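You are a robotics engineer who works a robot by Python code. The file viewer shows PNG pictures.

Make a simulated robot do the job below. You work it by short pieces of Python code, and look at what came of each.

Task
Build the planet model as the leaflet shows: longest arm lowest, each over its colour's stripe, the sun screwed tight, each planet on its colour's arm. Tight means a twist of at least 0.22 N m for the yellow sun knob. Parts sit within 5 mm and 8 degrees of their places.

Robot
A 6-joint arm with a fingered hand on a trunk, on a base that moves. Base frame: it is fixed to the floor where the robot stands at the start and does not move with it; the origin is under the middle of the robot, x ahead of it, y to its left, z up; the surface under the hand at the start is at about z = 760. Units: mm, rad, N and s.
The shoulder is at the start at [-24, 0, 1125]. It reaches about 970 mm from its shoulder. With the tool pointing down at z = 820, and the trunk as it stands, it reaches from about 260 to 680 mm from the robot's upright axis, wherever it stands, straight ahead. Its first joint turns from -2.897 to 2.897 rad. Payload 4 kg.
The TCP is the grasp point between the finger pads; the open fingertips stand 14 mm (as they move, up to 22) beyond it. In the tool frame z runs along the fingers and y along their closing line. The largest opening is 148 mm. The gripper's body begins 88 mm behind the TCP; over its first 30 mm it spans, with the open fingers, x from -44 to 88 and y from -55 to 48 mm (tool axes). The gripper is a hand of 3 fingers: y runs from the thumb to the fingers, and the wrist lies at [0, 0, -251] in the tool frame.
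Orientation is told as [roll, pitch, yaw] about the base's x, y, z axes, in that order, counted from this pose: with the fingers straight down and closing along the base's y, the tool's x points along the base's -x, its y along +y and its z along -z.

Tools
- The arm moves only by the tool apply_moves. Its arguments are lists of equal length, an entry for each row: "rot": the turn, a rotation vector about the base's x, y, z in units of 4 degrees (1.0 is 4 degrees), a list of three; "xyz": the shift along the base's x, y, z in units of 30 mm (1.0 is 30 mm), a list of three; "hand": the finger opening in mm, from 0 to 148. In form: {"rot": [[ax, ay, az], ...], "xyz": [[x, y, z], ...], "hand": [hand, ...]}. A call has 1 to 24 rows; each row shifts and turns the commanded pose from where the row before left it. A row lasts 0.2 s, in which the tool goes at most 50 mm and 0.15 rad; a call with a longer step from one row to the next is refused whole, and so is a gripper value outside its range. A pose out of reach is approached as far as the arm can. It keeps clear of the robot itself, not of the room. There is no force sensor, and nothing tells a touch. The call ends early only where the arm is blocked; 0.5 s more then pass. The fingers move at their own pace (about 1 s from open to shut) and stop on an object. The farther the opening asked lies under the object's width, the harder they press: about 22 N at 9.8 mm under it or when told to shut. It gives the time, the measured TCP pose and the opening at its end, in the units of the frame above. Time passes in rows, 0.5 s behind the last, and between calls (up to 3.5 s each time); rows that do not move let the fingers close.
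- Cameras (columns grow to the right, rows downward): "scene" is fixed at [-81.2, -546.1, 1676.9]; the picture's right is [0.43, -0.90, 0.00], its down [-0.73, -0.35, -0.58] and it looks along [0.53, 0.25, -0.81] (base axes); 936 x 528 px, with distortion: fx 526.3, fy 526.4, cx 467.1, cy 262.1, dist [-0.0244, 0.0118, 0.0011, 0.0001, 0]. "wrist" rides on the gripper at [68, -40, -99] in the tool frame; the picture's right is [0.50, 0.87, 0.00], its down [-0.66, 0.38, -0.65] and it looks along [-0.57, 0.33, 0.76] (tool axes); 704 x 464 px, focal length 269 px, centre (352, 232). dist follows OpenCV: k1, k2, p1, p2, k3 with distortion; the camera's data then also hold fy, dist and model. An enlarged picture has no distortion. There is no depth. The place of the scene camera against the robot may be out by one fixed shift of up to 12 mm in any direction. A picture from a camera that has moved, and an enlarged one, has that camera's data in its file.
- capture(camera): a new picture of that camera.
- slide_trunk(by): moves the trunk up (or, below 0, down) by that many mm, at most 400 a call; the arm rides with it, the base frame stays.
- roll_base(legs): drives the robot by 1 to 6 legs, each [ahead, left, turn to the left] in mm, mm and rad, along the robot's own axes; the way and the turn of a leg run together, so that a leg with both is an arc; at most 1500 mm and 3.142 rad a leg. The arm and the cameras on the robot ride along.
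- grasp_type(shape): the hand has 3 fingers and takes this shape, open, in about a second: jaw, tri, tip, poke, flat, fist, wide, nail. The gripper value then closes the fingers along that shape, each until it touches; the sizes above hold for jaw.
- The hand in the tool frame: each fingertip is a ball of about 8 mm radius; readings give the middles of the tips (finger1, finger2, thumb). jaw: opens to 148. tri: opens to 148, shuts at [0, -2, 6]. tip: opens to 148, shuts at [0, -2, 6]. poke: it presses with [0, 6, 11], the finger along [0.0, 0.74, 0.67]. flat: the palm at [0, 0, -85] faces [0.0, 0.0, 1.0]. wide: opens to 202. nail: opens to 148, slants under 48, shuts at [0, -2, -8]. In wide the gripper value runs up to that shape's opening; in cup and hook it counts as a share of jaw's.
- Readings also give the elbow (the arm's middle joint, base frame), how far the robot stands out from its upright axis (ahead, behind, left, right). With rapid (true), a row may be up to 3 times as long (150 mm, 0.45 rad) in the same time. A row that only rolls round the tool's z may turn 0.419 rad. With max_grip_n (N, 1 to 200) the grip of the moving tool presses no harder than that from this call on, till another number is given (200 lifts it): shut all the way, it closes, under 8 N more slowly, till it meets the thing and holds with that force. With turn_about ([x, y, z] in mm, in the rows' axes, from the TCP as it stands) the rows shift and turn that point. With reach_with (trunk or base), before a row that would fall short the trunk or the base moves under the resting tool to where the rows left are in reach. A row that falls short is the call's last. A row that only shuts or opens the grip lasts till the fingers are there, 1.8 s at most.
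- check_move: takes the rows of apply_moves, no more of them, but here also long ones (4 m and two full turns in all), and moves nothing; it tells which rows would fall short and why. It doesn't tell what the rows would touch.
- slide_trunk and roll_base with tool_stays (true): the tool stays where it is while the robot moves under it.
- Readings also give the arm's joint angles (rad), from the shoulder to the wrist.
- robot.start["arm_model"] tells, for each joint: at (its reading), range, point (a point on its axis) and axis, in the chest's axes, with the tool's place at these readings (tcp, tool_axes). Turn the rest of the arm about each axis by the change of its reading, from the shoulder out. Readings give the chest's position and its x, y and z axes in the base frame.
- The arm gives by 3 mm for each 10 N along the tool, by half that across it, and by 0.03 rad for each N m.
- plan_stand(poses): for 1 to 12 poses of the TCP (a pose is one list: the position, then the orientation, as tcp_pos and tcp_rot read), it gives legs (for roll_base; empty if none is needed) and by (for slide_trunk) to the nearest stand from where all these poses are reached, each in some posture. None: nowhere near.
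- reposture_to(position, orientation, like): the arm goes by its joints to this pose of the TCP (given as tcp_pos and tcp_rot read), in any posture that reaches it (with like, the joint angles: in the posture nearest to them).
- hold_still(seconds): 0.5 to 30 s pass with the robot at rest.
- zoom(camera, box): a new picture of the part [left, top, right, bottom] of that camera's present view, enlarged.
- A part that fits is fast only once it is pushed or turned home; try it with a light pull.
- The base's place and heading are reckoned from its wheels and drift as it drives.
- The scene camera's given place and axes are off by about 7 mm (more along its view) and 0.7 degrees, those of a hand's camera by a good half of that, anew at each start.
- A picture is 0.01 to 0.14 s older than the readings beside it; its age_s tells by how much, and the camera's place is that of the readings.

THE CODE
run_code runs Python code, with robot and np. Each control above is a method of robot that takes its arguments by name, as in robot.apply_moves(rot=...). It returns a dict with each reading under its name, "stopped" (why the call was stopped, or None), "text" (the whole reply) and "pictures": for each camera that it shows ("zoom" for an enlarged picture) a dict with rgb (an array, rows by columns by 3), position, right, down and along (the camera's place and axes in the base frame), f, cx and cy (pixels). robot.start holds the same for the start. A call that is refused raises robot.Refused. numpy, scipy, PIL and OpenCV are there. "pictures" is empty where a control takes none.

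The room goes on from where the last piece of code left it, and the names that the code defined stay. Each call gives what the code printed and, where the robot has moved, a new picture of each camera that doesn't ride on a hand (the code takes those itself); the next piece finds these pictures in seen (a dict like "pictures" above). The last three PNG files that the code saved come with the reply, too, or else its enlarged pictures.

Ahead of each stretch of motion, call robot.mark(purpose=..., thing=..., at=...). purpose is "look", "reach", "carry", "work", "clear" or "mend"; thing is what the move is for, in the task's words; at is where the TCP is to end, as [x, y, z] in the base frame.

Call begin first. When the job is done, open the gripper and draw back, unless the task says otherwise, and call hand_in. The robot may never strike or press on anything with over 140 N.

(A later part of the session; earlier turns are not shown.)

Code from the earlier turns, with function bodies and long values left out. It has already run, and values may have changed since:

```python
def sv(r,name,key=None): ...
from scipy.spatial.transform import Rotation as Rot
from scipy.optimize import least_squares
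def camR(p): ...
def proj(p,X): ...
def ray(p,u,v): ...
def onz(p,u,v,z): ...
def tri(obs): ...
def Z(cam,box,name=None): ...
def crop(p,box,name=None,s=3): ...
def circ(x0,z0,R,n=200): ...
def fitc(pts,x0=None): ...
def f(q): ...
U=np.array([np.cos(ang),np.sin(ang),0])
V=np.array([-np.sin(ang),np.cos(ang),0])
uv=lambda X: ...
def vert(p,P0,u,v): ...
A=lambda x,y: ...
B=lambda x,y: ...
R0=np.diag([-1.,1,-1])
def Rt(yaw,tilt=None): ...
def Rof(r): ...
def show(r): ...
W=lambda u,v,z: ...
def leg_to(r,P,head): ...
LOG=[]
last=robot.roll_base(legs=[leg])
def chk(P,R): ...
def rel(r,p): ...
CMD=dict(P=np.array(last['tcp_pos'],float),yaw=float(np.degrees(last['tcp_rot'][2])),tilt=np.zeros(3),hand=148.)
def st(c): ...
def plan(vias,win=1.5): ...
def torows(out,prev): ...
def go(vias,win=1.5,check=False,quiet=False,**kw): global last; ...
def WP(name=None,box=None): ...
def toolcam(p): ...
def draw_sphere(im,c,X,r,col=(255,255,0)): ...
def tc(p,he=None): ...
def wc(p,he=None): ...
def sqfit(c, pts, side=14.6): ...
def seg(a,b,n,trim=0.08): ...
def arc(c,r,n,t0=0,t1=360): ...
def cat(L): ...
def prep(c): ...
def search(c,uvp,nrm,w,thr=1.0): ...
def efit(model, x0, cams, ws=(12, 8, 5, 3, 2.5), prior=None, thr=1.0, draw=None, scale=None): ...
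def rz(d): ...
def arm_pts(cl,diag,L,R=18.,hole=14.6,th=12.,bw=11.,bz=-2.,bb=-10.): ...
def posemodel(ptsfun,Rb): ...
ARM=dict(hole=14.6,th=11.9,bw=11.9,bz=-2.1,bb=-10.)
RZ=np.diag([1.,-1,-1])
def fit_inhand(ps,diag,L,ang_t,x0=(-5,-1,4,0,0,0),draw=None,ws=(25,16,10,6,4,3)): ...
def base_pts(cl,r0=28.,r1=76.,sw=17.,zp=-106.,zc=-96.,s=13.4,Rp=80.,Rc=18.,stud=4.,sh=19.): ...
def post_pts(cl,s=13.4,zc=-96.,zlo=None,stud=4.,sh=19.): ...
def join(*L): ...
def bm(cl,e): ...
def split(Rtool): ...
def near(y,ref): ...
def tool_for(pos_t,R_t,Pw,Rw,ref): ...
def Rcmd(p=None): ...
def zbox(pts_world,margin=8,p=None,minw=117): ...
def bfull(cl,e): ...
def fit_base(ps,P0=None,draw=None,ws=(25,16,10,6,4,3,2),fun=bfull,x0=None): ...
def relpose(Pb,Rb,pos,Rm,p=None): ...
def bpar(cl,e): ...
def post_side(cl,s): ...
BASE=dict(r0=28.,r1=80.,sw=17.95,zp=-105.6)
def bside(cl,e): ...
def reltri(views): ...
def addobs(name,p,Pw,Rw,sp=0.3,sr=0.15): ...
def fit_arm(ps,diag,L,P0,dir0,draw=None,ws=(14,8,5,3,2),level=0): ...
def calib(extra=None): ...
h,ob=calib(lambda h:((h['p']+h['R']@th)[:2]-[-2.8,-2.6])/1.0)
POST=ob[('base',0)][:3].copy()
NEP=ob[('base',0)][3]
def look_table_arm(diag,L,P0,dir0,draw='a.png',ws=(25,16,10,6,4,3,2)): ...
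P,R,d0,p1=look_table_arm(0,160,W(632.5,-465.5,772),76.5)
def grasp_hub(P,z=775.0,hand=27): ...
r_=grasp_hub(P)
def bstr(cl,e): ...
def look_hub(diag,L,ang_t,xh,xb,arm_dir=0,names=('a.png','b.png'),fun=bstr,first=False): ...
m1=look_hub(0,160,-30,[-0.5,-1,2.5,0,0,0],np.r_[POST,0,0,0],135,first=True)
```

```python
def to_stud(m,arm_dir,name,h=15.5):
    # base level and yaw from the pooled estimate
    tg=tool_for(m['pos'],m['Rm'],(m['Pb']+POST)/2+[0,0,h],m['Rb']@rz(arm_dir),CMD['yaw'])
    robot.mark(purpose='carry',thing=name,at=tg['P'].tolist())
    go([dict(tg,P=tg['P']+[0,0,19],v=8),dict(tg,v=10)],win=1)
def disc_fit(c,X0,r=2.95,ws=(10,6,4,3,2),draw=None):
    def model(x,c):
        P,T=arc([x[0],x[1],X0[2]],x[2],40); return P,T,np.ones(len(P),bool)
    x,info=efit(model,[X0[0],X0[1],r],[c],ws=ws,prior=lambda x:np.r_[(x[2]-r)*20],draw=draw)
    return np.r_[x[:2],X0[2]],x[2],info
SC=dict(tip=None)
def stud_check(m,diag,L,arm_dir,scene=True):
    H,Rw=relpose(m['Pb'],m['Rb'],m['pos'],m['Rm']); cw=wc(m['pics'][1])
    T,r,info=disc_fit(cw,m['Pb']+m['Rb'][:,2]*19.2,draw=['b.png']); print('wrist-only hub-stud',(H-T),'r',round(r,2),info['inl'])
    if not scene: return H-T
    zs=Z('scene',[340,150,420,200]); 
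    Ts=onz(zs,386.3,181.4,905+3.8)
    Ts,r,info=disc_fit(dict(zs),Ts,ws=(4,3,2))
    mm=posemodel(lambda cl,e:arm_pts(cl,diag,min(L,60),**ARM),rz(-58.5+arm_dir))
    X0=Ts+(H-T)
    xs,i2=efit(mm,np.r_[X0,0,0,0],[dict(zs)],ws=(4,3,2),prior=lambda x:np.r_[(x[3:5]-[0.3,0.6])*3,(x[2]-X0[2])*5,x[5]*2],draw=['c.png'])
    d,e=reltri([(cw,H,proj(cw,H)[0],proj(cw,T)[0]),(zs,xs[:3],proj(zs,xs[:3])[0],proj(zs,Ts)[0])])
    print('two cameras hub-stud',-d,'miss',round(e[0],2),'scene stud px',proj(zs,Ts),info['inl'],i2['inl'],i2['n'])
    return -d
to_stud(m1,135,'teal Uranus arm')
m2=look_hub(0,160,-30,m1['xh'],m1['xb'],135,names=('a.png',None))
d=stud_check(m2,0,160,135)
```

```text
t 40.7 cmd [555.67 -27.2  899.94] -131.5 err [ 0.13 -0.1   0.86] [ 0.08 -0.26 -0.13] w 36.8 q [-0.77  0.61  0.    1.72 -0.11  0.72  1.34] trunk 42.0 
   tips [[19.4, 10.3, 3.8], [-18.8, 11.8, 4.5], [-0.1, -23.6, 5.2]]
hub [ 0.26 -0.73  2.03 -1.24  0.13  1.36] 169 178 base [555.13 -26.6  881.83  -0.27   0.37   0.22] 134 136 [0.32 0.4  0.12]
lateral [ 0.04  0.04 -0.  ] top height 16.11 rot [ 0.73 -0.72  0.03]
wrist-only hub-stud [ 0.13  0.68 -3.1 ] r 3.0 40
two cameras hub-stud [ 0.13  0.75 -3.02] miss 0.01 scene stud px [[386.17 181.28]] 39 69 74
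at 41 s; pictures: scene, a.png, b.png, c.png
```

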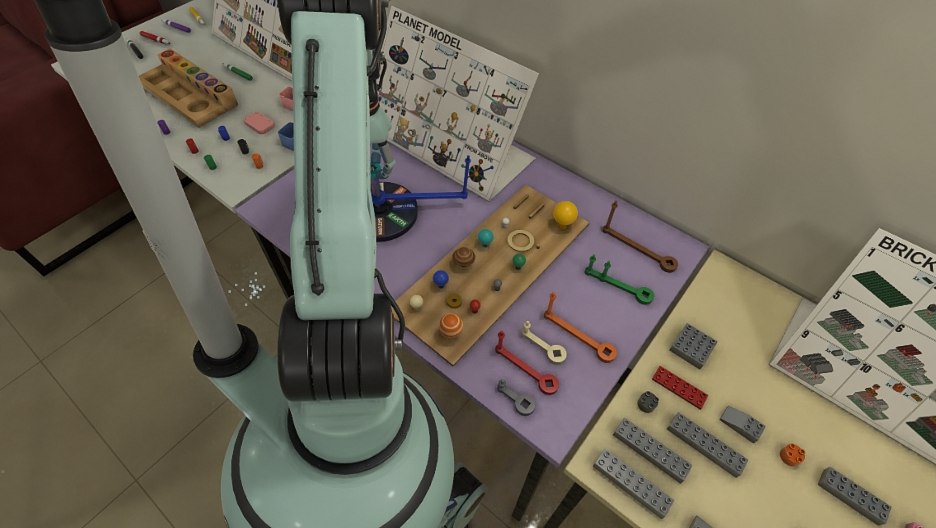

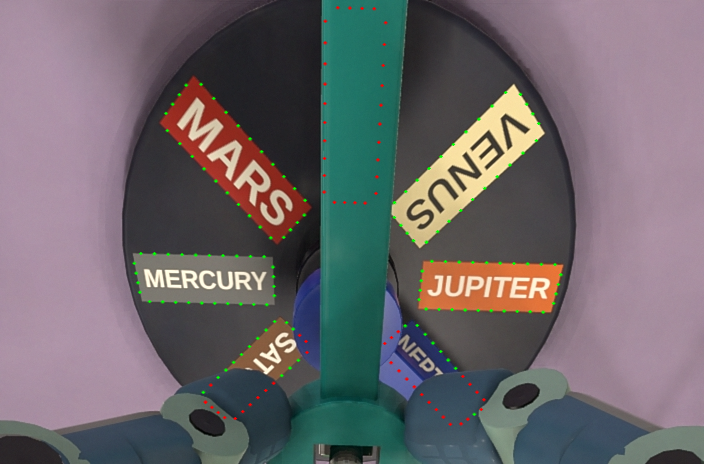

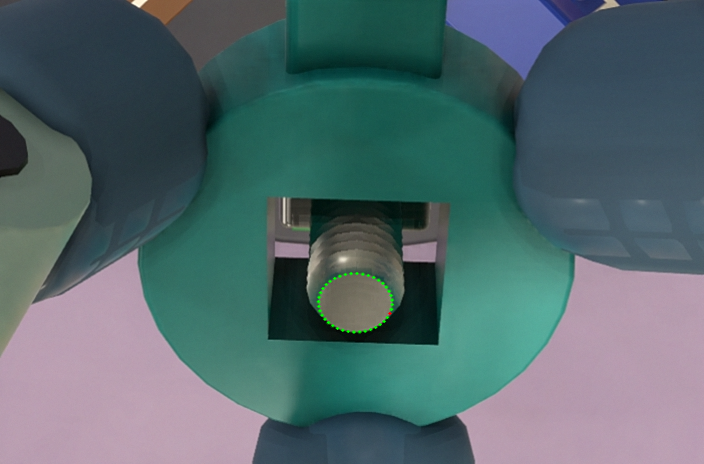

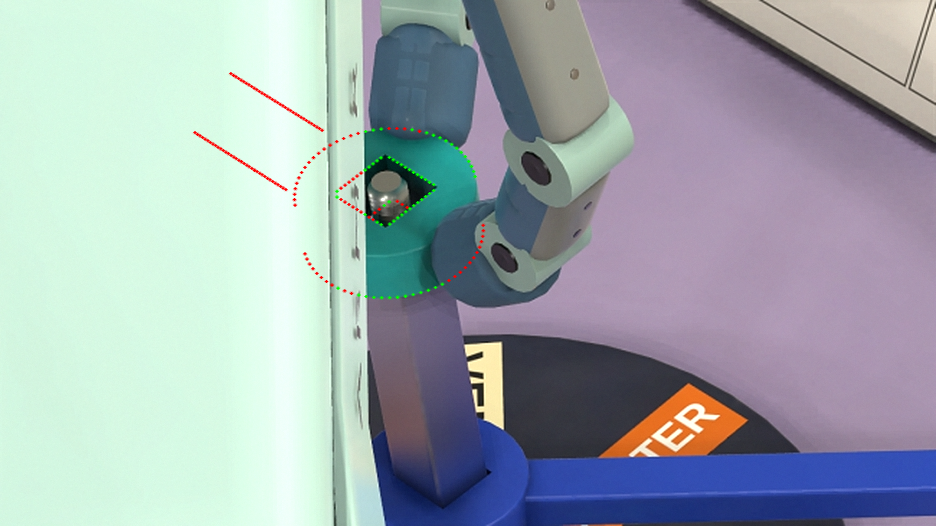

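```python
def hub_quick(m,diag,L,ang_t,draw=None):
    p2=WP(None,[297,168,414,245]); p3=WP(None,[250,100,470,245])
    def fun(cl,e):
        P,T,v=arm_pts(cl,diag,L,**ARM); rr=np.linalg.norm(P[:,:2],axis=1); return P,T,v&(rr>14)
    Rb=rz(ang_t)@RZ; x0=m['xh']
    x,info=efit(posemodel(fun,Rb),x0,[tc(p2),tc(p3)],ws=(12,8,5,3),prior=lambda x:(x[3:]-x0[3:])*1.0,draw=[draw])
    return x,p2
def enter(m,d,diag,L,ang_t,name,final_h,dz=8.0,fun=bstr):
    h0=19.2+d[2]
    robot.mark(purpose='work',thing=name+' onto the post',at=(CMD['P']+[0,0,final_h-h0]).tolist())
    go([dict(d=[-d[0],-d[1],0],n=1.2),dict(d=[0,0,-dz],v=3.5)],win=1)
    x,p2=hub_quick(m,diag,L,ang_t,draw='a.png')
    p1=WP(None,zbox(arc(POST+[0,0,-105.6],82,24)[0],margin=2)); Pb,Rb,xb,i2=fit_base([p1],x0=m['xb'],ws=(8,6,4,3,2),fun=fun)
    h=(CMD['P']+Rcmd()@x[:3]-Pb)[2]; print('in-hand shift',x-m['xh'],'height',round(h,2),'expected',round(m['h']-dz,2))
    return h,(h-(m['h']-dz))<1.5
h,ok=enter(m2,d,0,160,-30,'teal Uranus arm',-64)
if ok:
    go([dict(d=[0,0,-46-h],v=14),dict(d=[0,0,-18],v=5)],win=1)
    x,p2=hub_quick(m2,0,160,-30,draw='b.png'); print('shift',x-m2['xh'])
    Z('scene',[330,140,486,228],'c.png')
```

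```text
t 42.1 cmd [555.54 -27.95 891.94] -131.5 err [ 0.16 -0.95  1.06] [ 0.08 -0.26 -0.13] w 36.8 q [-0.77  0.62  0.    1.73 -0.11  0.7   1.34] trunk 42.0 
   tips [[19.4, 10.3, 3.8], [-18.8, 11.8, 4.5], [-0.1, -23.6, 5.2]]
in-hand shift [ 0.04  0.01 -0.1   0.53  0.48 -0.1 ] height 7.88 expected 8.11
t 44.2 cmd [555.54 -27.95 820.07] -131.5 err [ 0.06 -0.45  2.33] [ 0.08 -0.26 -0.13] w 36.8 q [-0.76  0.76  0.    1.72 -0.13  0.57  1.35] trunk 42.0 
   tips [[19.4, 10.3, 3.8], [-18.8, 11.8, 4.5], [-0.1, -23.6, 5.2]]
shift [ 0.34 -0.18 -0.51  0.73  0.3   0.07]
at 44 s; pictures: scene, a.png, b.png, c.png
```

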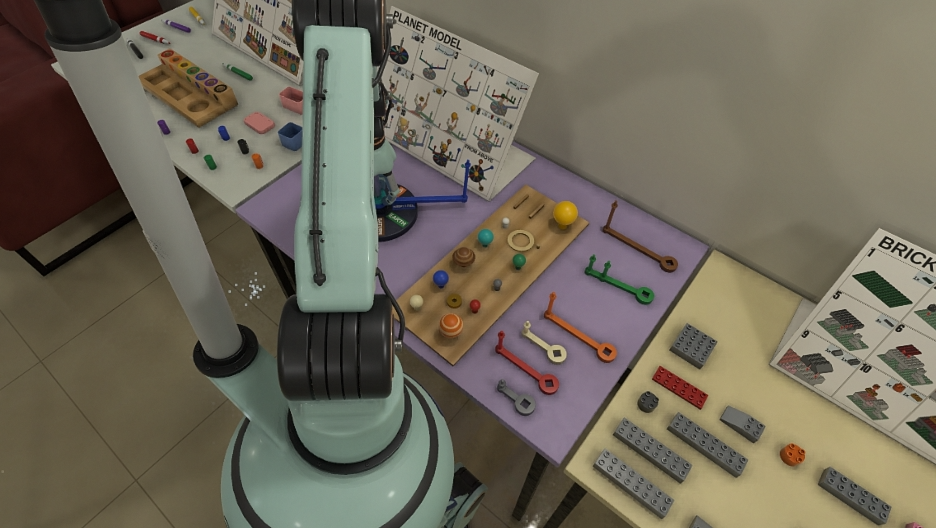

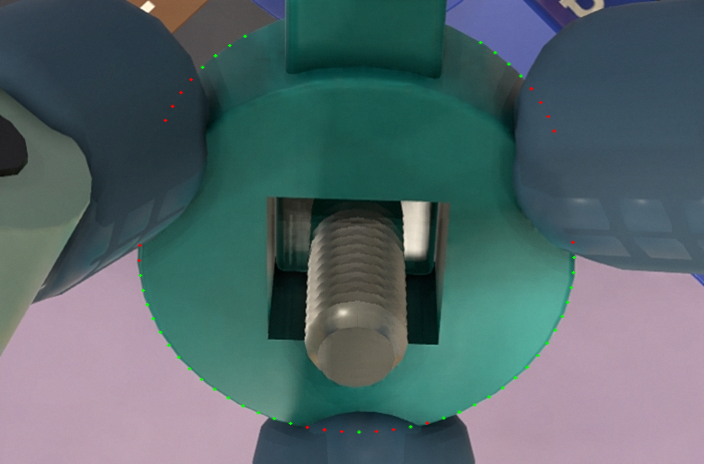

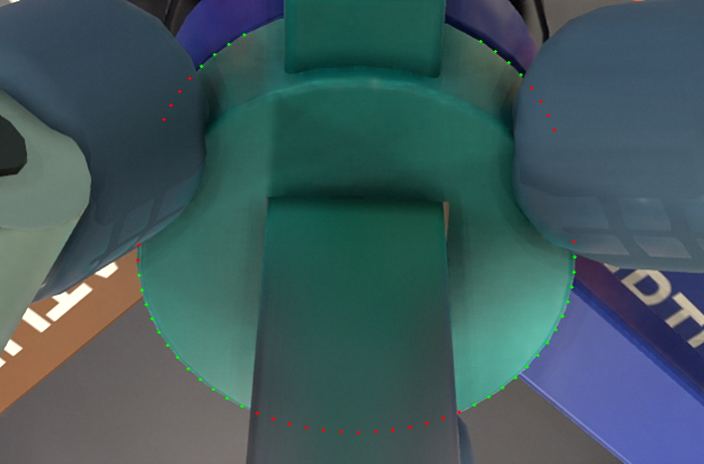

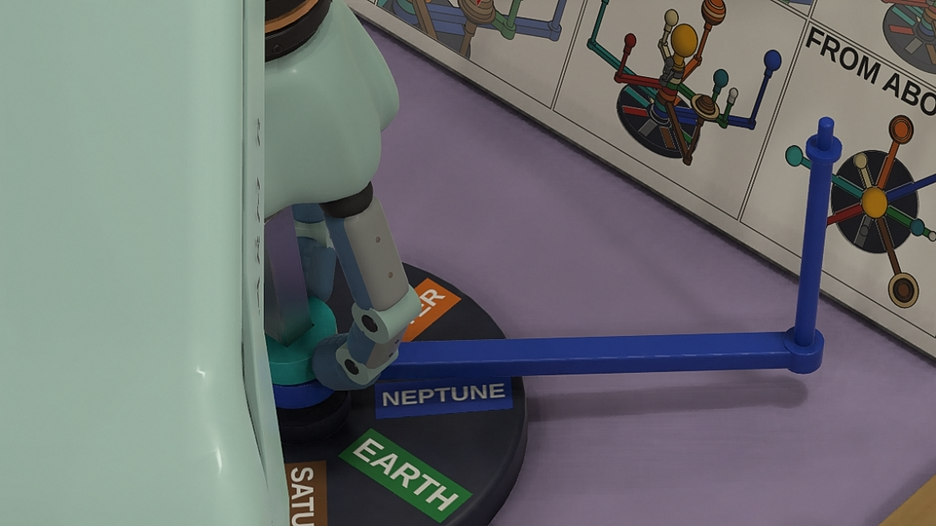

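```python
def release_up(name,hand=52,z=930,pic='a.png'):
    robot.mark(purpose='clear',thing=name,at=[POST[0],POST[1],z])
    go([dict(hand=hand,n=2),dict(n=0.4),dict(P=[CMD['P'][0],CMD['P'][1],CMD['P'][2]+25],v=22),dict(P=[POST[0],POST[1],z],tilt=np.zeros(3),v=38)],win=1)
    return WP(pic)
def release_to(name,vias,nxt,at,hand=52,z=935):
    robot.mark(purpose='clear',thing=name,at=[POST[0],POST[1],z])
    go([dict(hand=hand,n=2),dict(n=0.4),dict(d=[0,0,25],v=22),dict(P=[POST[0],POST[1],z],tilt=np.zeros(3),v=38)],win=1,quiet=True)
    p=WP('c.png')
    robot.mark(purpose='reach',thing=nxt,at=list(map(float,at)))
    go(vias); return p
Pbr=ob[('brown',0)][:3]
W11=release_to('teal Uranus arm',[dict(P=W(590,-110,945)),dict(P=W(800,-400,915),yaw=-132.9),dict(P=[Pbr[0],Pbr[1],850]),dict(P=[Pbr[0],Pbr[1],805],v=28)],'brown Saturn arm',[Pbr[0],Pbr[1],775])
P,R,d0,p1=look_table_arm(1,140,Pbr,77.1); addobs('brown',p1,P,R,0.3,0.4)
```

```text
t 51.0 cmd [ 695.43 -653.26  805.  ] -132.9 err [-0.03 -1.14  1.6 ] [-0.29  0.11  0.43] w 52.4 q [0.31 1.16 0.   0.8  0.04 1.05 0.19] trunk 42.0 
   tips [[28.8, 16.8, 4.3], [-30.7, 17.1, 6.6], [0.2, -34.5, 6.4]]
arm at [ 696.82 -651.84  771.59] [ 837.7  -456.85  771.59] dir 76.44 tilt [ 0.81 -0.15] 254 271
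at 51 s; pictures: scene, c.png, a.png
```

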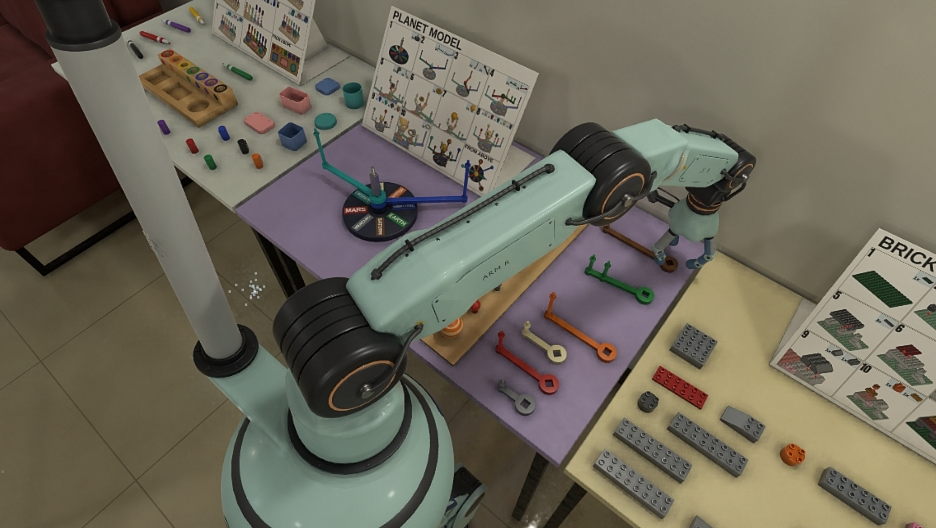

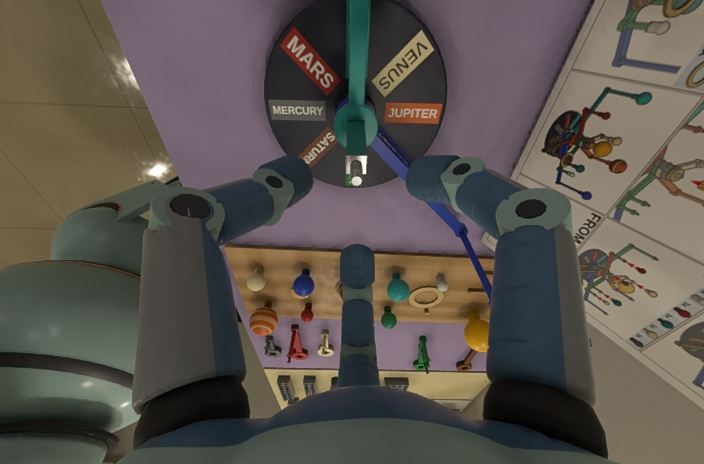

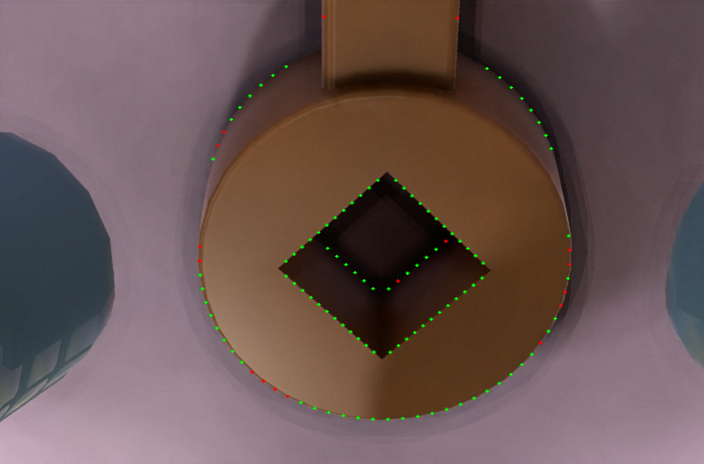

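```python
def pick_and_carry(name,P,d0,target_dir,via,z=774.6):
    robot.mark(purpose='reach',thing=name,at=[P[0],P[1],z])
    r_=grasp_hub(P,z); print('mean tip radius',r_)
    if not 20<r_<28: return False
    robot.mark(purpose='carry',thing=name,at=(POST+[0,0,46]).tolist())
    y0=CMD['yaw']; dy=target_dir-d0
    vias=[dict(d=[0,0,14],v=12),dict(d=[0,0,85],v=38),dict(P=via,yaw=y0+0.45*dy),dict(P=POST+[0,0,70],yaw=y0+dy),dict(P=POST+[0,0,46],v=16)]
    return go(vias)
pick_and_carry('brown Saturn arm',P,d0,NEP+270,W(660,-170,962))
W12=WP('c.png')
m1=look_hub(1,140,-30,[0.2,-0.7,2.0,0,0,0],np.r_[POST,0,0,0],270,first=True)
```

```text
t 53.5 cmd [ 696.82 -651.84  774.6 ] -132.9 err [-1.02 -1.36  2.2 ] [-0.24 -0.01  0.43] w 38.5 q [0.3  1.22 0.   0.77 0.04 1.03 0.19] trunk 42.0 
   tips [[19.1, 11.0, 4.6], [-19.0, 10.5, 4.1], [-0.3, -23.0, 4.6]]
mean tip radius 22.250449253634102
t 58.8 cmd [555.68 -26.58 928.51] 2.6 err [ 0.52 -0.82  3.99] [ 0.11  0.06 -0.04] w 28.5 q [-0.78  0.56  0.    1.71 -0.13  0.79 -0.97] trunk 42.0 
   tips [[18.8, 10.4, 5.7], [-18.0, 10.2, 5.3], [-1.2, -22.3, 6.1]]
hub [  0.62   1.86   3.67  -0.74 -10.23  -2.08] 23 30 base [553.13 -25.99 880.42   0.22  -0.41   0.23] 158 159 [0.3  0.28 0.15]
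lateral [2.17 1.41 0.02] top height 44.4 rot [ 0.94 -9.79  2.49]
at 59 s; pictures: scene, c.png, b.png, a.png
```

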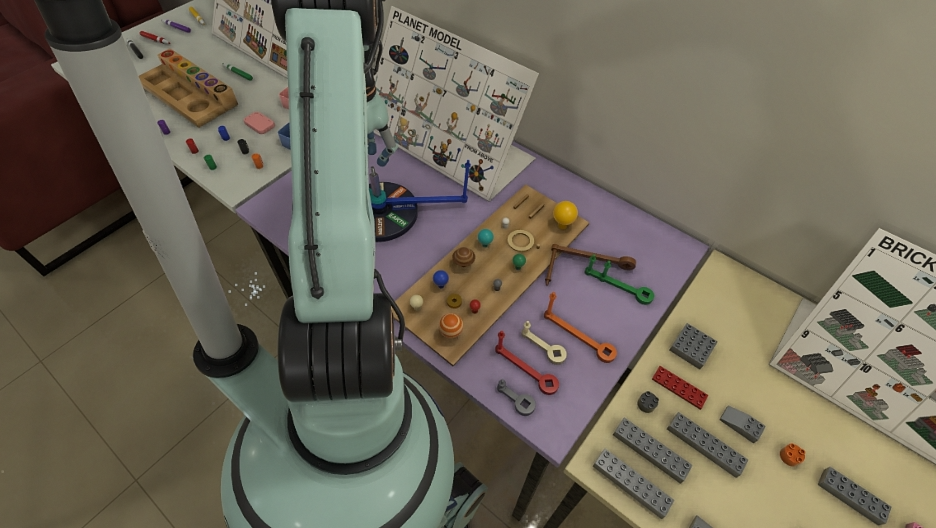

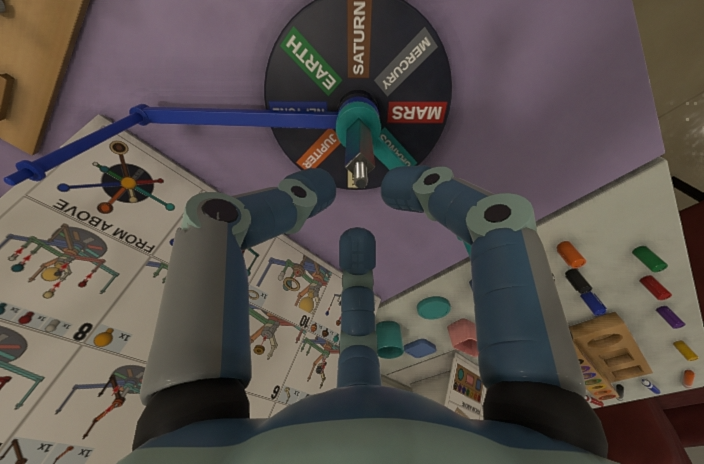

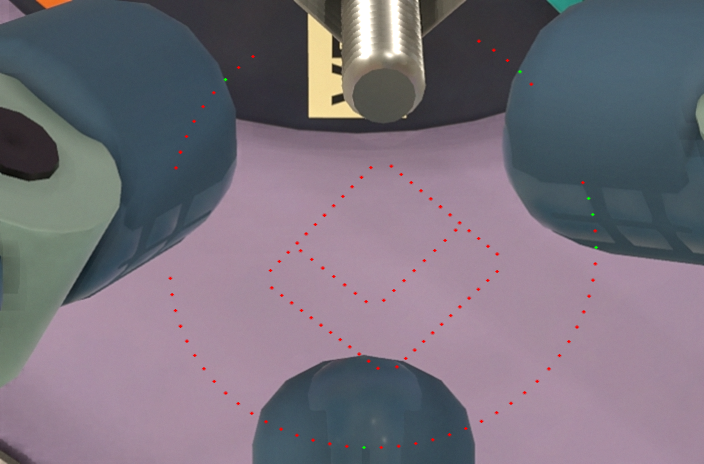

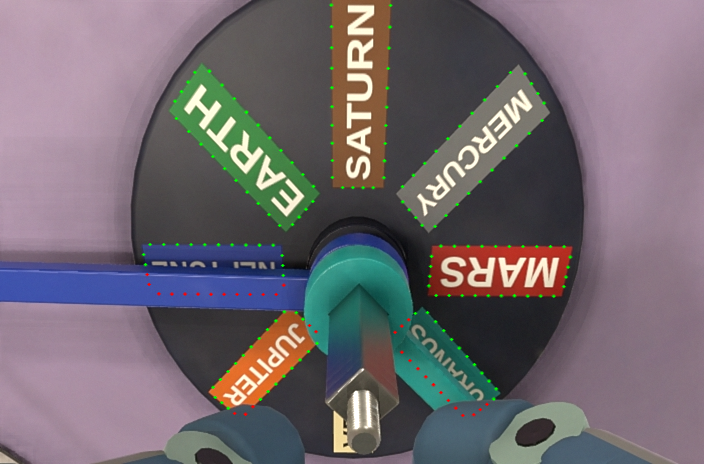

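```python
zq=Z('scene',[520,225,676,313],'a.png')
zq2=Z('scene',[380,175,680,370],'b.png')
print(last['text'])
for l in LOG[-4:]: print(l[0],l[1]['tcp_pos'],l[1]['grip_width'],l[1]['fingertips'],l[1]['time'])
```

```text
time: 58.8
tcp_pos: [556.2, -27.4, 932.5]
tcp_rot: [0.002, 0.001, 0.044]
grip_width: 28.5
shape: jaw
fingertips: [[18.8, 10.4, 5.7], [-18.0, 10.2, 5.3], [-1.2, -22.3, 6.1]]
joint angles: [-0.784, 0.557, 0.0, 1.707, -0.129, 0.789, -0.972]
elbow: [340.2, -183.7, 1399.0]
joints allow a turn about the tool's z of: [3.84, -1.92]
trunk travel left (down, up): [-275.0, 42.0]
robot x, y, heading: [123.7, -307.7, -0.225]
stands out: [414.0, 278.0, 427.0, 260.0]
chest position: [75.3, -294.0, 1129.5]
chest axes: [[0.9655, -0.2244, -0.1322], [0.2264, 0.974, 0.0001], [0.1287, -0.03, 0.9912]]
[ 555.68  -26.58  935.   -131.47    0.      0.      0.     52.  ] [554.9, -25.6, 937.5] 52.4 [[28.8, 16.8, 4.3], [-28.6, 17.8, 6.6], [0.2, -34.5, 6.4]] 46.7
[ 695.43 -653.26  805.   -132.9     0.      0.      0.     52.  ] [695.4, -654.4, 806.6] 52.4 [[28.8, 16.8, 4.3], [-30.7, 17.1, 6.6], [0.2, -34.5, 6.4]] 51.0
[ 696.82 -651.84  774.6  -132.9     0.      0.      0.     27.  ] [695.8, -653.2, 776.8] 38.5 [[19.1, 11.0, 4.6], [-19.0, 10.5, 4.1], [-0.3, -23.0, 4.6]] 53.5
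[555.68 -26.58 928.51   2.57   0.     0.     0.    27.  ] [556.2, -27.4, 932.5] 28.5 [[18.8, 10.4, 5.7], [-18.0, 10.2, 5.3], [-1.2, -22.3, 6.1]] 58.8
at 59 s; pictures: a.png, b.png
```

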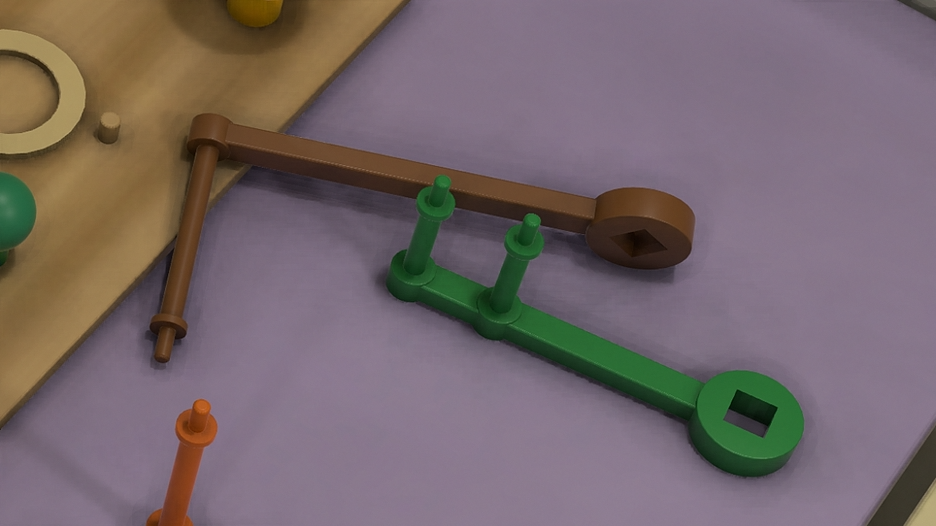

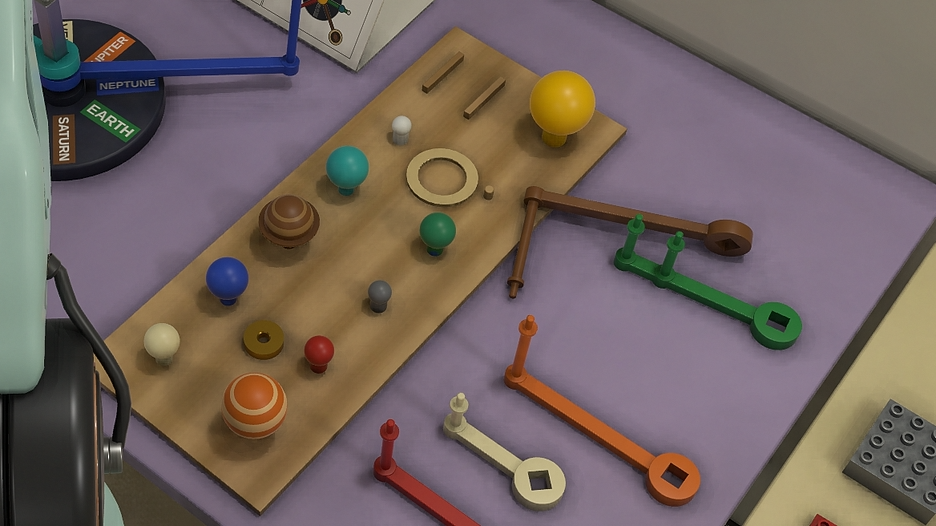

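```python
h_,ob=calib()
# scene -> present frame offset from known hubs
SD=np.array([W(633.2,-466.5,772)-W(628.17,-470.67,772),W(906,-409.6,772)-W(899.85,-414.9,772),W(732.9,-457.8,772)-W(728.4,-462.6,772)]).mean(0); print('scene offset',SD)
hub=onz(zq,640,226,778)+SD; foot=onz(zq,210,134,774)+SD; tip=onz(zq,163,357,765)+SD; col=onz(zq,169,327,767)+SD
print('hub',uv(hub),'foot',uv(foot),'tip',uv(tip),'collar',uv(col),np.linalg.norm(foot-hub),np.linalg.norm(tip-foot))
for f_,t_ in (((413,268),(443,181)),((500,308),(533,219))):
    P=onz(zq,*f_,772); print('green riser',uv(P+SD),vert(zq,P,*t_))
bx=(foot-hub)/np.linalg.norm(foot-hub); bz=tip-foot; bz-=bx*(bz@bx); bz/=np.linalg.norm(bz); Rl=np.c_[bx,np.cross(bz,bx),bz]; print(Rl, np.degrees(np.arctan2(bx@V,bx@U)))
AM=robot.start['arm_model']
def FK(q,r=None):
    r=r or last; T=np.eye(4); pts=[]
    for i in range(7):
        a=np.array(AM['axis'][i]); p=np.array(AM['point'][i]); pts.append((T@np.r_[p,1])[:3])
        if np.linalg.norm(a)<.5: continue
        M=np.eye(4); M[:3,:3]=Rot.from_rotvec(a/np.linalg.norm(a)*(q[i]-AM['at'][i])).as_matrix(); M[:3,3]=p-M[:3,:3]@p; T=T@M
    C=np.array(r['chest axes']).T; cp=np.array(r['chest position'])
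    return cp+C@(T@np.r_[AM['tcp'],1])[:3], C@T[:3,:3]@np.array(AM['tool_axes']).T, np.array(pts)@C.T+cp
def IK(P,R,q0,r=None):
    idx=[0,1,3,4,5,6]
    def f(x):
        q=np.zeros(7); q[idx]=x; p,M,_=FK(q,r); return np.r_[p-P,300*Rot.from_matrix(M@R.T).as_rotvec()]
    s=least_squares(f,np.array(q0)[idx]); q=np.zeros(7); q[idx]=s.x
    lim=np.array(AM['range']); mar=np.minimum(q-lim[:,0],lim[:,1]-q)[idx].min()
    return q,np.linalg.norm(s.fun),mar
print(FK(last['joint angles'])[0],last['tcp_pos'])
Rf=rz(NEP+270)
for camang in (30,150,270,-30,-150,90):
    # tool z along arm +y; camera direction in arm x-z plane (0 = toward hub, 90 = up)
    cd=np.array([-np.cos(np.radians(camang)),0,np.sin(np.radians(camang))]); tz=np.array([0,1.,0])
    tx=Rot.from_rotvec(tz*np.radians(30)).apply(cd); Rta=np.c_[tx,np.cross(tz,tx),tz]
    Pg=hub+Rl@[45,0,0]-(Rl@Rta)[:,2]*5; q0,e0,m0=IK(Pg,Rl@Rta,[0.3,1,0,1,0,0.9,0])
    out=[]
    for hz in (45,-45):
        Pf=POST+Rf@[45,-5,hz]; q,e,mg=IK(Pf,Rf@Rta,[-1.2,0.9,0,1.4,-1.4,1.8,0]); out.append((q,round(e,1),round(mg,2)))
    print(camang,'pick',q0,round(m0,2),'place',out)
```

```text
HE [ 2.51 -2.83 -4.5   0.05 -0.7   0.18] rms 0.660100469889914
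scene offset [6.25 3.3  0.  ]
hub [ 773.92 -390.35  778.  ] foot [ 713.6  -249.43  774.  ] tip [ 628.71 -288.98  765.  ] collar [ 639.13 -284.    767.  ] 153.3389728843176 94.08292407035783
green riser [ 711.52 -337.12  772.  ] (np.float64(51.70018348440417), np.float64(0.422967520321556))
green riser [ 716.4  -369.53  772.  ] (np.float64(52.998674458491585), np.float64(0.1280688477696897))
[[-0.15  0.1  -0.98]
 [ 0.99 -0.01 -0.15]
 [-0.03 -0.99 -0.1 ]] 113.17532102935232
[556.25 -28.39 931.42] [556.2, -27.4, 932.5]
30 pick [ 0.18  0.87  0.    1.54  0.11  0.5  -2.74] 0.26 place [(array([-1.22,  1.16,  0.  ,  1.5 , -1.22,  1.85, -2.45]), np.float64(0.0), np.float64(0.15)), (array([-1.2 ,  1.38,  0.  ,  1.32, -1.23,  1.83, -2.41]), np.float64(0.0), np.float64(0.18))]
150 pick [ 0.18  0.87  0.    1.54  0.11  0.5  -0.65] 1.02 place [(array([-1.22,  1.16,  0.  ,  1.5 , -1.22,  1.85, -0.36]), np.float64(0.0), np.float64(0.15)), (array([-1.2 ,  1.38,  0.  ,  1.32, -1.23,  1.83, -0.32]), np.float64(0.0), np.float64(0.18))]
270 pick [0.18 0.87 0.   1.54 0.11 0.5  1.44] 1.02 place [(array([-1.22,  1.16,  0.  ,  1.5 , -1.22,  1.85,  1.74]), np.float64(0.0), np.float64(0.15)), (array([-1.2 ,  1.38,  0.  ,  1.32, -1.23,  1.83,  1.78]), np.float64(0.0), np.float64(0.18))]
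-30 pick [0.18 0.87 0.   1.54 0.11 0.5  2.49] 0.51 place [(array([-1.22,  1.16,  0.  ,  1.5 , -1.22,  1.85,  2.79]), np.float64(0.0), np.float64(0.15)), (array([-1.2 ,  1.38,  0.  ,  1.32, -1.23,  1.83,  2.82]), np.float64(0.0), np.float64(0.18))]
-150 pick [0.18 0.87 0.   1.54 0.11 0.5  0.4 ] 1.02 place [(array([-1.22,  1.16,  0.  ,  1.5 , -1.22,  1.85,  0.69]), np.float64(0.0), np.float64(0.15)), (array([-1.2 ,  1.38,  0.  ,  1.32, -1.23,  1.83,  0.73]), np.float64(0.0), np.float64(0.18))]
90 pick [ 0.18  0.87  0.    1.54  0.11  0.5  -1.7 ] 1.02 place [(array([-1.22,  1.16,  0.  ,  1.5 , -1.22,  1.85, -1.4 ]), np.float64(0.0), np.float64(0.15)), (array([-1.2 ,  1.38,  0.  ,  1.32, -1.23,  1.83, -1.37]), np.float64(0.0), np.float64(0.18))]
at 59 s; pictures: none, as the robot has not moved
```

```python
def split(Rtool):
    z=-Rtool[:,2]; ax=np.cross([0,0,1.],z); s=np.linalg.norm(ax); tilt=ax/s*np.degrees(np.arctan2(s,z[2])) if s>1e-9 else np.zeros(3)
    M=Rot.from_rotvec(-np.radians(tilt)).as_matrix()@Rtool@R0.T
    return np.degrees(np.arctan2(M[1,0],M[0,0])),tilt
def cyl(cl,c,r,z0,z1,n=48,nl=8,bev=0.15,ends=(True,True)):
    out=[];vis=[]; c=np.array([c[0],c[1],0.])
    for z,sg,on in ((z1-bev,1,ends[1]),(z0+bev,-1,ends[0])):
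        if not on: continue
        a=arc(c+[0,0,z],r-bev,n); rad=(a[0]-c)*[1,1,0]/r; sd=((cl-a[0])*rad).sum(1)/np.linalg.norm(cl-c); top=(cl[2]-z)*sg>0
        out.append(a); vis.append((sd<-0.05) if top else (sd>0.05))
    d=(cl-c)[:2]; D=max(np.linalg.norm(d),r*1.001); a0=np.arctan2(d[1],d[0]); da=np.arccos(r/D)
    for s in (1,-1):
        p=c+r*np.array([np.cos(a0+s*da),np.sin(a0+s*da),0]); out.append(seg(p+[0,0,z0],p+[0,0,z1],nl,0.15)); vis.append(np.full(nl,D>r*1.5))
    P,T=cat(out); return P,T,np.concatenate(vis)
def arm_gen(cl,diag,L,H,riser=True,holes=True):
    parts=[]; P,T,v=cyl(cl,(0,0),18,-11.9,0,72); parts.append((P,T,v&~((P[:,0]>0)&(abs(P[:,1])<8))))
    if holes:
      cs=[rz(45*diag+90*k)@np.array([7.3,7.3,0]) for k in range(4)]
      for k in range(4):
        for z in (0,-11.9):
            s=seg(cs[k]+[0,0,z],cs[(k+1)%4]+[0,0,z],10); parts.append((s[0],s[1],np.full(10,cl[2]>3 if z==0 else cl[2]<-15)))
    for sy in (1,-1):
        for z,sz in ((-2.1,1),(-10,-1)):
            f1=cl[1]*sy>6; f2=(cl[2]-z)*sz>0; s=seg([24,sy*5.85,z-sz*.15],[L-12,sy*5.85,z-sz*.15],36,0); parts.append((s[0],s[1],np.full(36,f1!=f2)))
    if riser:
        P,T,v=cyl(cl,(L,0),8,-11.9,0,24,4); parts.append((P,T,v&(P[:,0]>L-3)))
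        parts.append(cyl(cl,(L,0),4,0,H-14,8,20,ends=(False,False)))
    return join(*parts)
def fit_gen(cams,fun,P0,R0_,draw=None,ws=(14,8,5,3,2),prior=None,ex=()):
    x,info=efit(posemodel(fun,R0_),np.r_[P0,0,0,0,ex],cams,draw=draw,ws=ws,prior=prior)
    return x[:3],Rot.from_rotvec(np.radians(x[3:6])).as_matrix()@R0_,x,info
Pl,Rl2,x,info=fit_gen([dict(zq)],lambda cl,e:arm_gen(cl,1,e[0],88),hub-SD+Rl[:,2]*6,Rl,draw=['c.png'],prior=lambda x:[(x[2]-777.5)*3],ex=[152],ws=(10,8,5,3,2)); print(x,info)
Pl=Pl+SD
def Rta(camang):
    cd=np.array([-np.cos(np.radians(camang)),0,np.sin(np.radians(camang))]); tz=np.array([0,1.,0])
    tx=Rot.from_rotvec(tz*np.radians(30)).apply(cd); return np.c_[tx,np.cross(tz,tx),tz]
y_,t_=split(Rl2@Rta(-30)); print(y_,t_)
Pg=Pl+Rl2@[62,0,-6+5.7]; print('grasp',Pg,uv(Pg))
yg=near(y_,-200); print(yg, IK(Pg,Rt(yg),[0.2,0.9,0,1.5,0.1,0.5,2.4]))
vias=[dict(P=POST+[0,0,75],hand=30,v=30),dict(P=W(690,-180,965),yaw=yg*0.62),dict(P=[Pg[0],Pg[1],900],yaw=yg*0.95),dict(P=[Pg[0],Pg[1],852],yaw=yg,v=25)]
for v in vias: v['w']=8.4
go(vias,check=True);
```

```text
[ 638.19 -576.17  777.49    1.3    -0.66    0.93  152.69] {'n': 223, 'inl': 199, 'med': 0.2228363492667891, 'sd': array([0.14, 0.04, 0.17, 0.19, 0.16, 0.14, 0.12])}
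99.62600599957639 [ 0.76 -6.36  0.  ]
grasp [ 634.39 -511.69  777.18] [ 742.2  -336.78  777.18]
-260.37399400042364 (array([0.15, 0.89, 0.  , 1.5 , 0.03, 0.62, 2.57]), np.float64(2.3015244319150407e-12), np.float64(0.4311728991422843))
35 rows: every row is in reach
fingertips at the last pose, as now bent (base frame): [[628.0, -532.0, 848.0], [622.0, -496.0, 849.0], [656.0, -508.0, 848.0]]
at 59 s; pictures: scene, c.png
```

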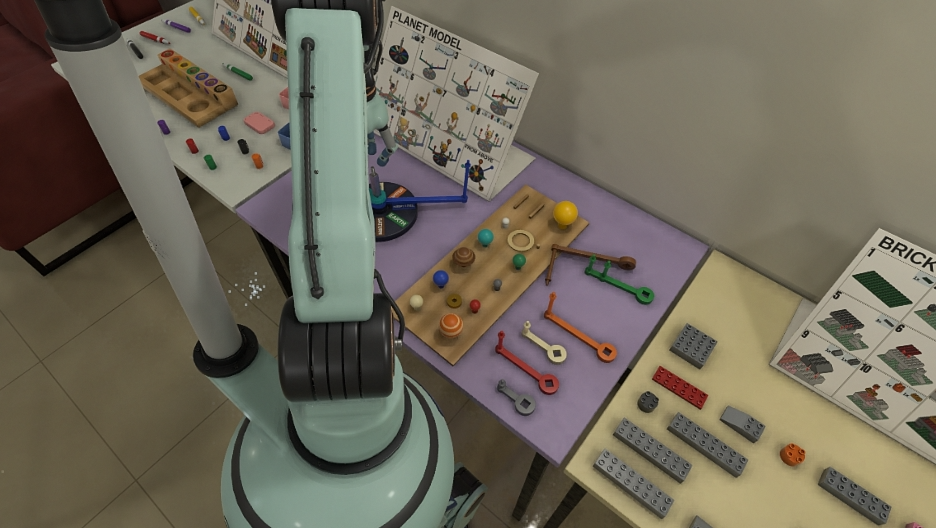

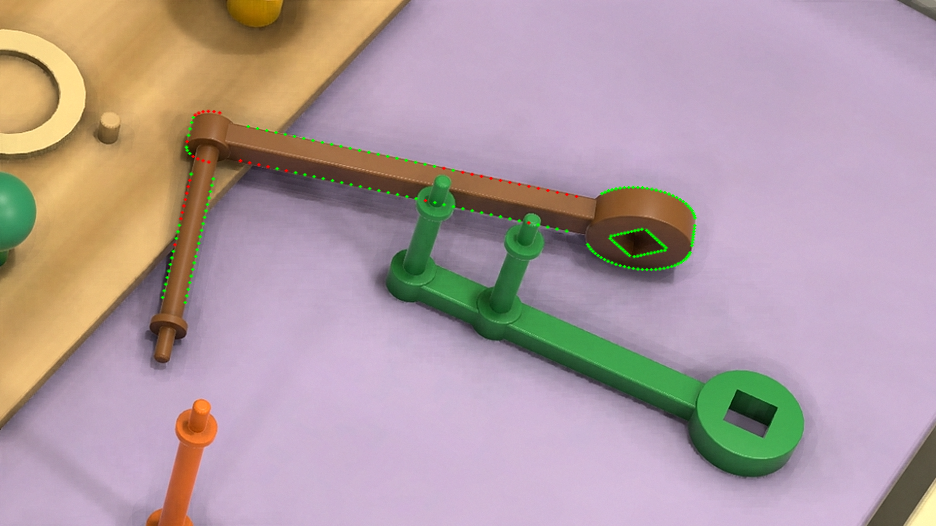

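```python
HE=h_; POST=ob[('base',0)][:3].copy(); NEP=ob[('base',0)][3]; print(POST,NEP)
for s,r in LOG: print(r['time'],s[:3],'fk-cmd',FK(r['joint angles'],r)[0]-s[:3],'read-cmd',np.array(r['tcp_pos'])-s[:3],r['chest position'])
robot.mark(purpose='mend',thing='fallen brown Saturn arm',at=[Pg[0],Pg[1],781])
go(vias)
W13=WP('a.png')
```

```text
[555.51 -27.47 882.61] -57.98185299397299
10.0 [ 733.07 -608.68  850.  ] fk-cmd [ 1.11 -0.23  1.33] read-cmd [-0.77  1.18  0.  ] [75.3, -293.9, 1129.5]
11.3 [ 761.62 -618.12  795.  ] fk-cmd [-0.48 -1.35  1.18] read-cmd [-1.22  0.12  0.2 ] [75.3, -294.0, 1129.5]
14.0 [ 761.02 -616.41  770.  ] fk-cmd [ 1.28 -1.55  2.83] read-cmd [ 0.38 -1.09  2.8 ] [75.1, -293.8, 1129.5]
15.7 [ 748.44 -613.16  830.  ] fk-cmd [-0.61 -0.74  0.27] read-cmd [-0.34  0.46  0.3 ] [75.3, -293.9, 1129.5]
20.9 [561.31 -21.39 936.05] fk-cmd [1.41 0.59 1.79] read-cmd [0.49 1.59 1.55] [75.4, -294.0, 1129.5]
21.5 [561.31 -21.39 932.27] fk-cmd [ 0.17 -1.22  0.74] read-cmd [-1.11  0.29  1.93] [75.4, -293.9, 1129.5]
23.0 [559.59 -25.77 898.64] fk-cmd [-0.35 -0.02  0.57] read-cmd [-0.59  0.37  0.66] [75.3, -293.9, 1129.5]
24.5 [559.4  -26.73 891.04] fk-cmd [-0.28 -1.01  0.26] read-cmd [-0.4  -0.67  0.16] [75.3, -293.9, 1129.5]
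26.4 [559.4  -26.53 820.04] fk-cmd [-0.21 -0.52  0.97] read-cmd [-1.1   0.93  0.36] [75.3, -294.0, 1129.5]
28.9 [556. -30. 928.] fk-cmd [ 0.03 -1.36  1.33] read-cmd [ 0.7 -0.2  1. ] [75.4, -293.9, 1129.5]
32.7 [ 495.98 -608.89  805.  ] fk-cmd [ 0.06 -1.04  0.65] read-cmd [-0.48 -0.71  0.  ] [75.4, -294.0, 1129.5]
35.1 [ 496.42 -610.08  775.  ] fk-cmd [ 0.47 -1.58  1.02] read-cmd [0.48 0.18 0.9 ] [75.3, -294.0, 1129.5]
39.4 [555.68 -26.58 928.51] fk-cmd [-0.21 -0.21  0.7 ] read-cmd [-0.38 -0.12  1.49] [75.5, -294.0, 1129.5]
40.7 [555.67 -27.2  899.94] fk-cmd [-0.16 -0.66  0.94] read-cmd [ 0.13 -0.1   0.86] [75.3, -294.0, 1129.5]
42.1 [555.54 -27.95 891.94] fk-cmd [-0.28 -1.08  1.2 ] read-cmd [ 0.16 -0.95  1.06] [75.4, -293.9, 1129.5]
44.2 [555.54 -27.95 820.07] fk-cmd [-0.05 -0.53  2.25] read-cmd [ 0.06 -0.45  2.33] [75.3, -294.0, 1129.5]
46.7 [555.68 -26.58 935.  ] fk-cmd [-0.14  0.28  2.46] read-cmd [-0.78  0.98  2.5 ] [75.4, -293.9, 1129.5]
51.0 [ 695.43 -653.26  805.  ] fk-cmd [-0.39 -2.13  0.92] read-cmd [-0.03 -1.14  1.6 ] [75.3, -294.0, 1129.5]
53.5 [ 696.82 -651.84  774.6 ] fk-cmd [ 0.46 -2.03  3.03] read-cmd [-1.02 -1.36  2.2 ] [75.3, -293.9, 1129.5]
58.8 [555.68 -26.58 928.51] fk-cmd [ 0.57 -1.81  2.91] read-cmd [ 0.52 -0.82  3.99] [75.3, -294.0, 1129.5]
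t 66.6 cmd [ 634.39 -511.69  852.  ] -260.4 err [ 1.71 -0.31  1.  ] [-0.11  0.27  0.35] w 30.4 q [0.15 0.75 0.   1.52 0.03 0.74 2.57] trunk 42.0 
   tips [[19.5, 10.6, 6.2], [-19.0, 11.9, 4.5], [-0.8, -22.7, 6.0]]
at 67 s; pictures: scene, a.png
```

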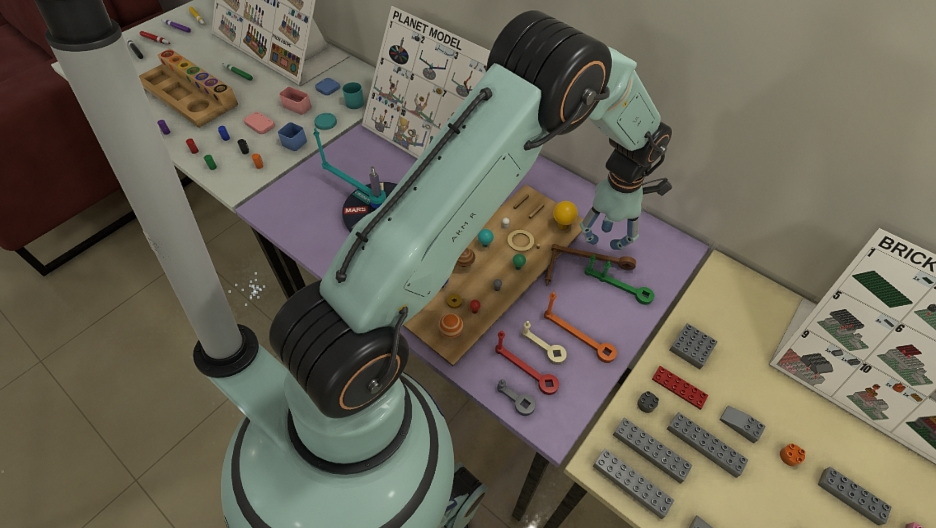

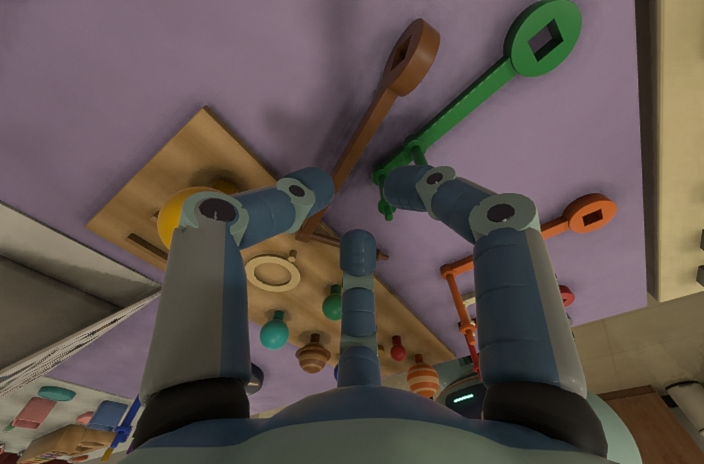

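```python
Wa=WP(None,[320,10,500,129]); Wb=WP(None,[270,80,470,212]); Wc=WP(None,[370,0,620,165])
Pl,Rl2,x,info=fit_gen([wc(Wa),wc(Wb)],lambda cl,e:arm_gen(cl,1,152,88,riser=False),Pl,Rl2,draw=['a.png','b.png'],ws=(25,16,10,6,4,3,2)); print(x,info,uv(Pl))
Pgr,Rgr,xg,info=fit_arm([Wc],0,80,W(733,-458,772),86,draw=['c.png'],ws=(16,10,6,4,3,2),level=1); print(xg,info,uv(Pgr))
gr=[Pgr+Rgr[:,0]*s for s in (90,123)]; print([uv(g) for g in gr], uv(onz(wc(Wb),*((np.array([412,146])-[270,80])*704/200),772)))
y_,t_=split(Rl2@Rta(-30)); print(y_,t_)
for al in (58,60,62,64,66):
    Pg=Pl+Rl2@[al,0,-6+5.2]; R=Rt(y_); o=[]
    for g in gr:
        t=R.T@(g-Pg)
        o.append(min(abs(-np.sin(a)*t[0]+np.cos(a)*t[1]) for a in np.radians([30,150]) if np.cos(a)*t[0]+np.sin(a)*t[1]>0))
    print(al,Pg,o)
```

```text
[ 649.13 -569.45  807.05   14.9    17.58    1.37] {'n': 52, 'inl': 43, 'med': 0.46241821110380565, 'sd': array([0.4 , 0.16, 1.85, 1.1 , 0.51, 0.16])} [ 770.92 -389.01  807.05]
[ 591.52 -626.54  770.57    0.53   -0.85   -0.84] {'n': 184, 'inl': 183, 'med': 0.18068032833952902, 'sd': array([0.08, 0.05, 0.17, 0.15, 0.2 , 0.08])} [ 729.42 -458.7   770.57]
[array([ 714.34, -369.98,  771.51]), array([ 708.8 , -337.44,  771.85])] [ 719.04 -369.04  772.  ]
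100.05144582936308 [15.62 11.33 -0.  ]
58 [ 641.5  -514.56  824.18] [np.float64(32.24075939926715), np.float64(23.52311565371381)]
60 [ 641.21 -512.67  824.77] [np.float64(31.32449583541409), np.float64(24.515886520185934)]
62 [ 640.92 -510.78  825.36] [np.float64(30.40823227156099), np.float64(25.508657386658136)]
64 [ 640.63 -508.9   825.96] [np.float64(29.491968707707887), np.float64(26.501428253130328)]
66 [ 640.34 -507.01  826.55] [np.float64(28.57570514385481), np.float64(27.494199119602484)]
at 67 s; pictures: a.png, b.png, c.png
```

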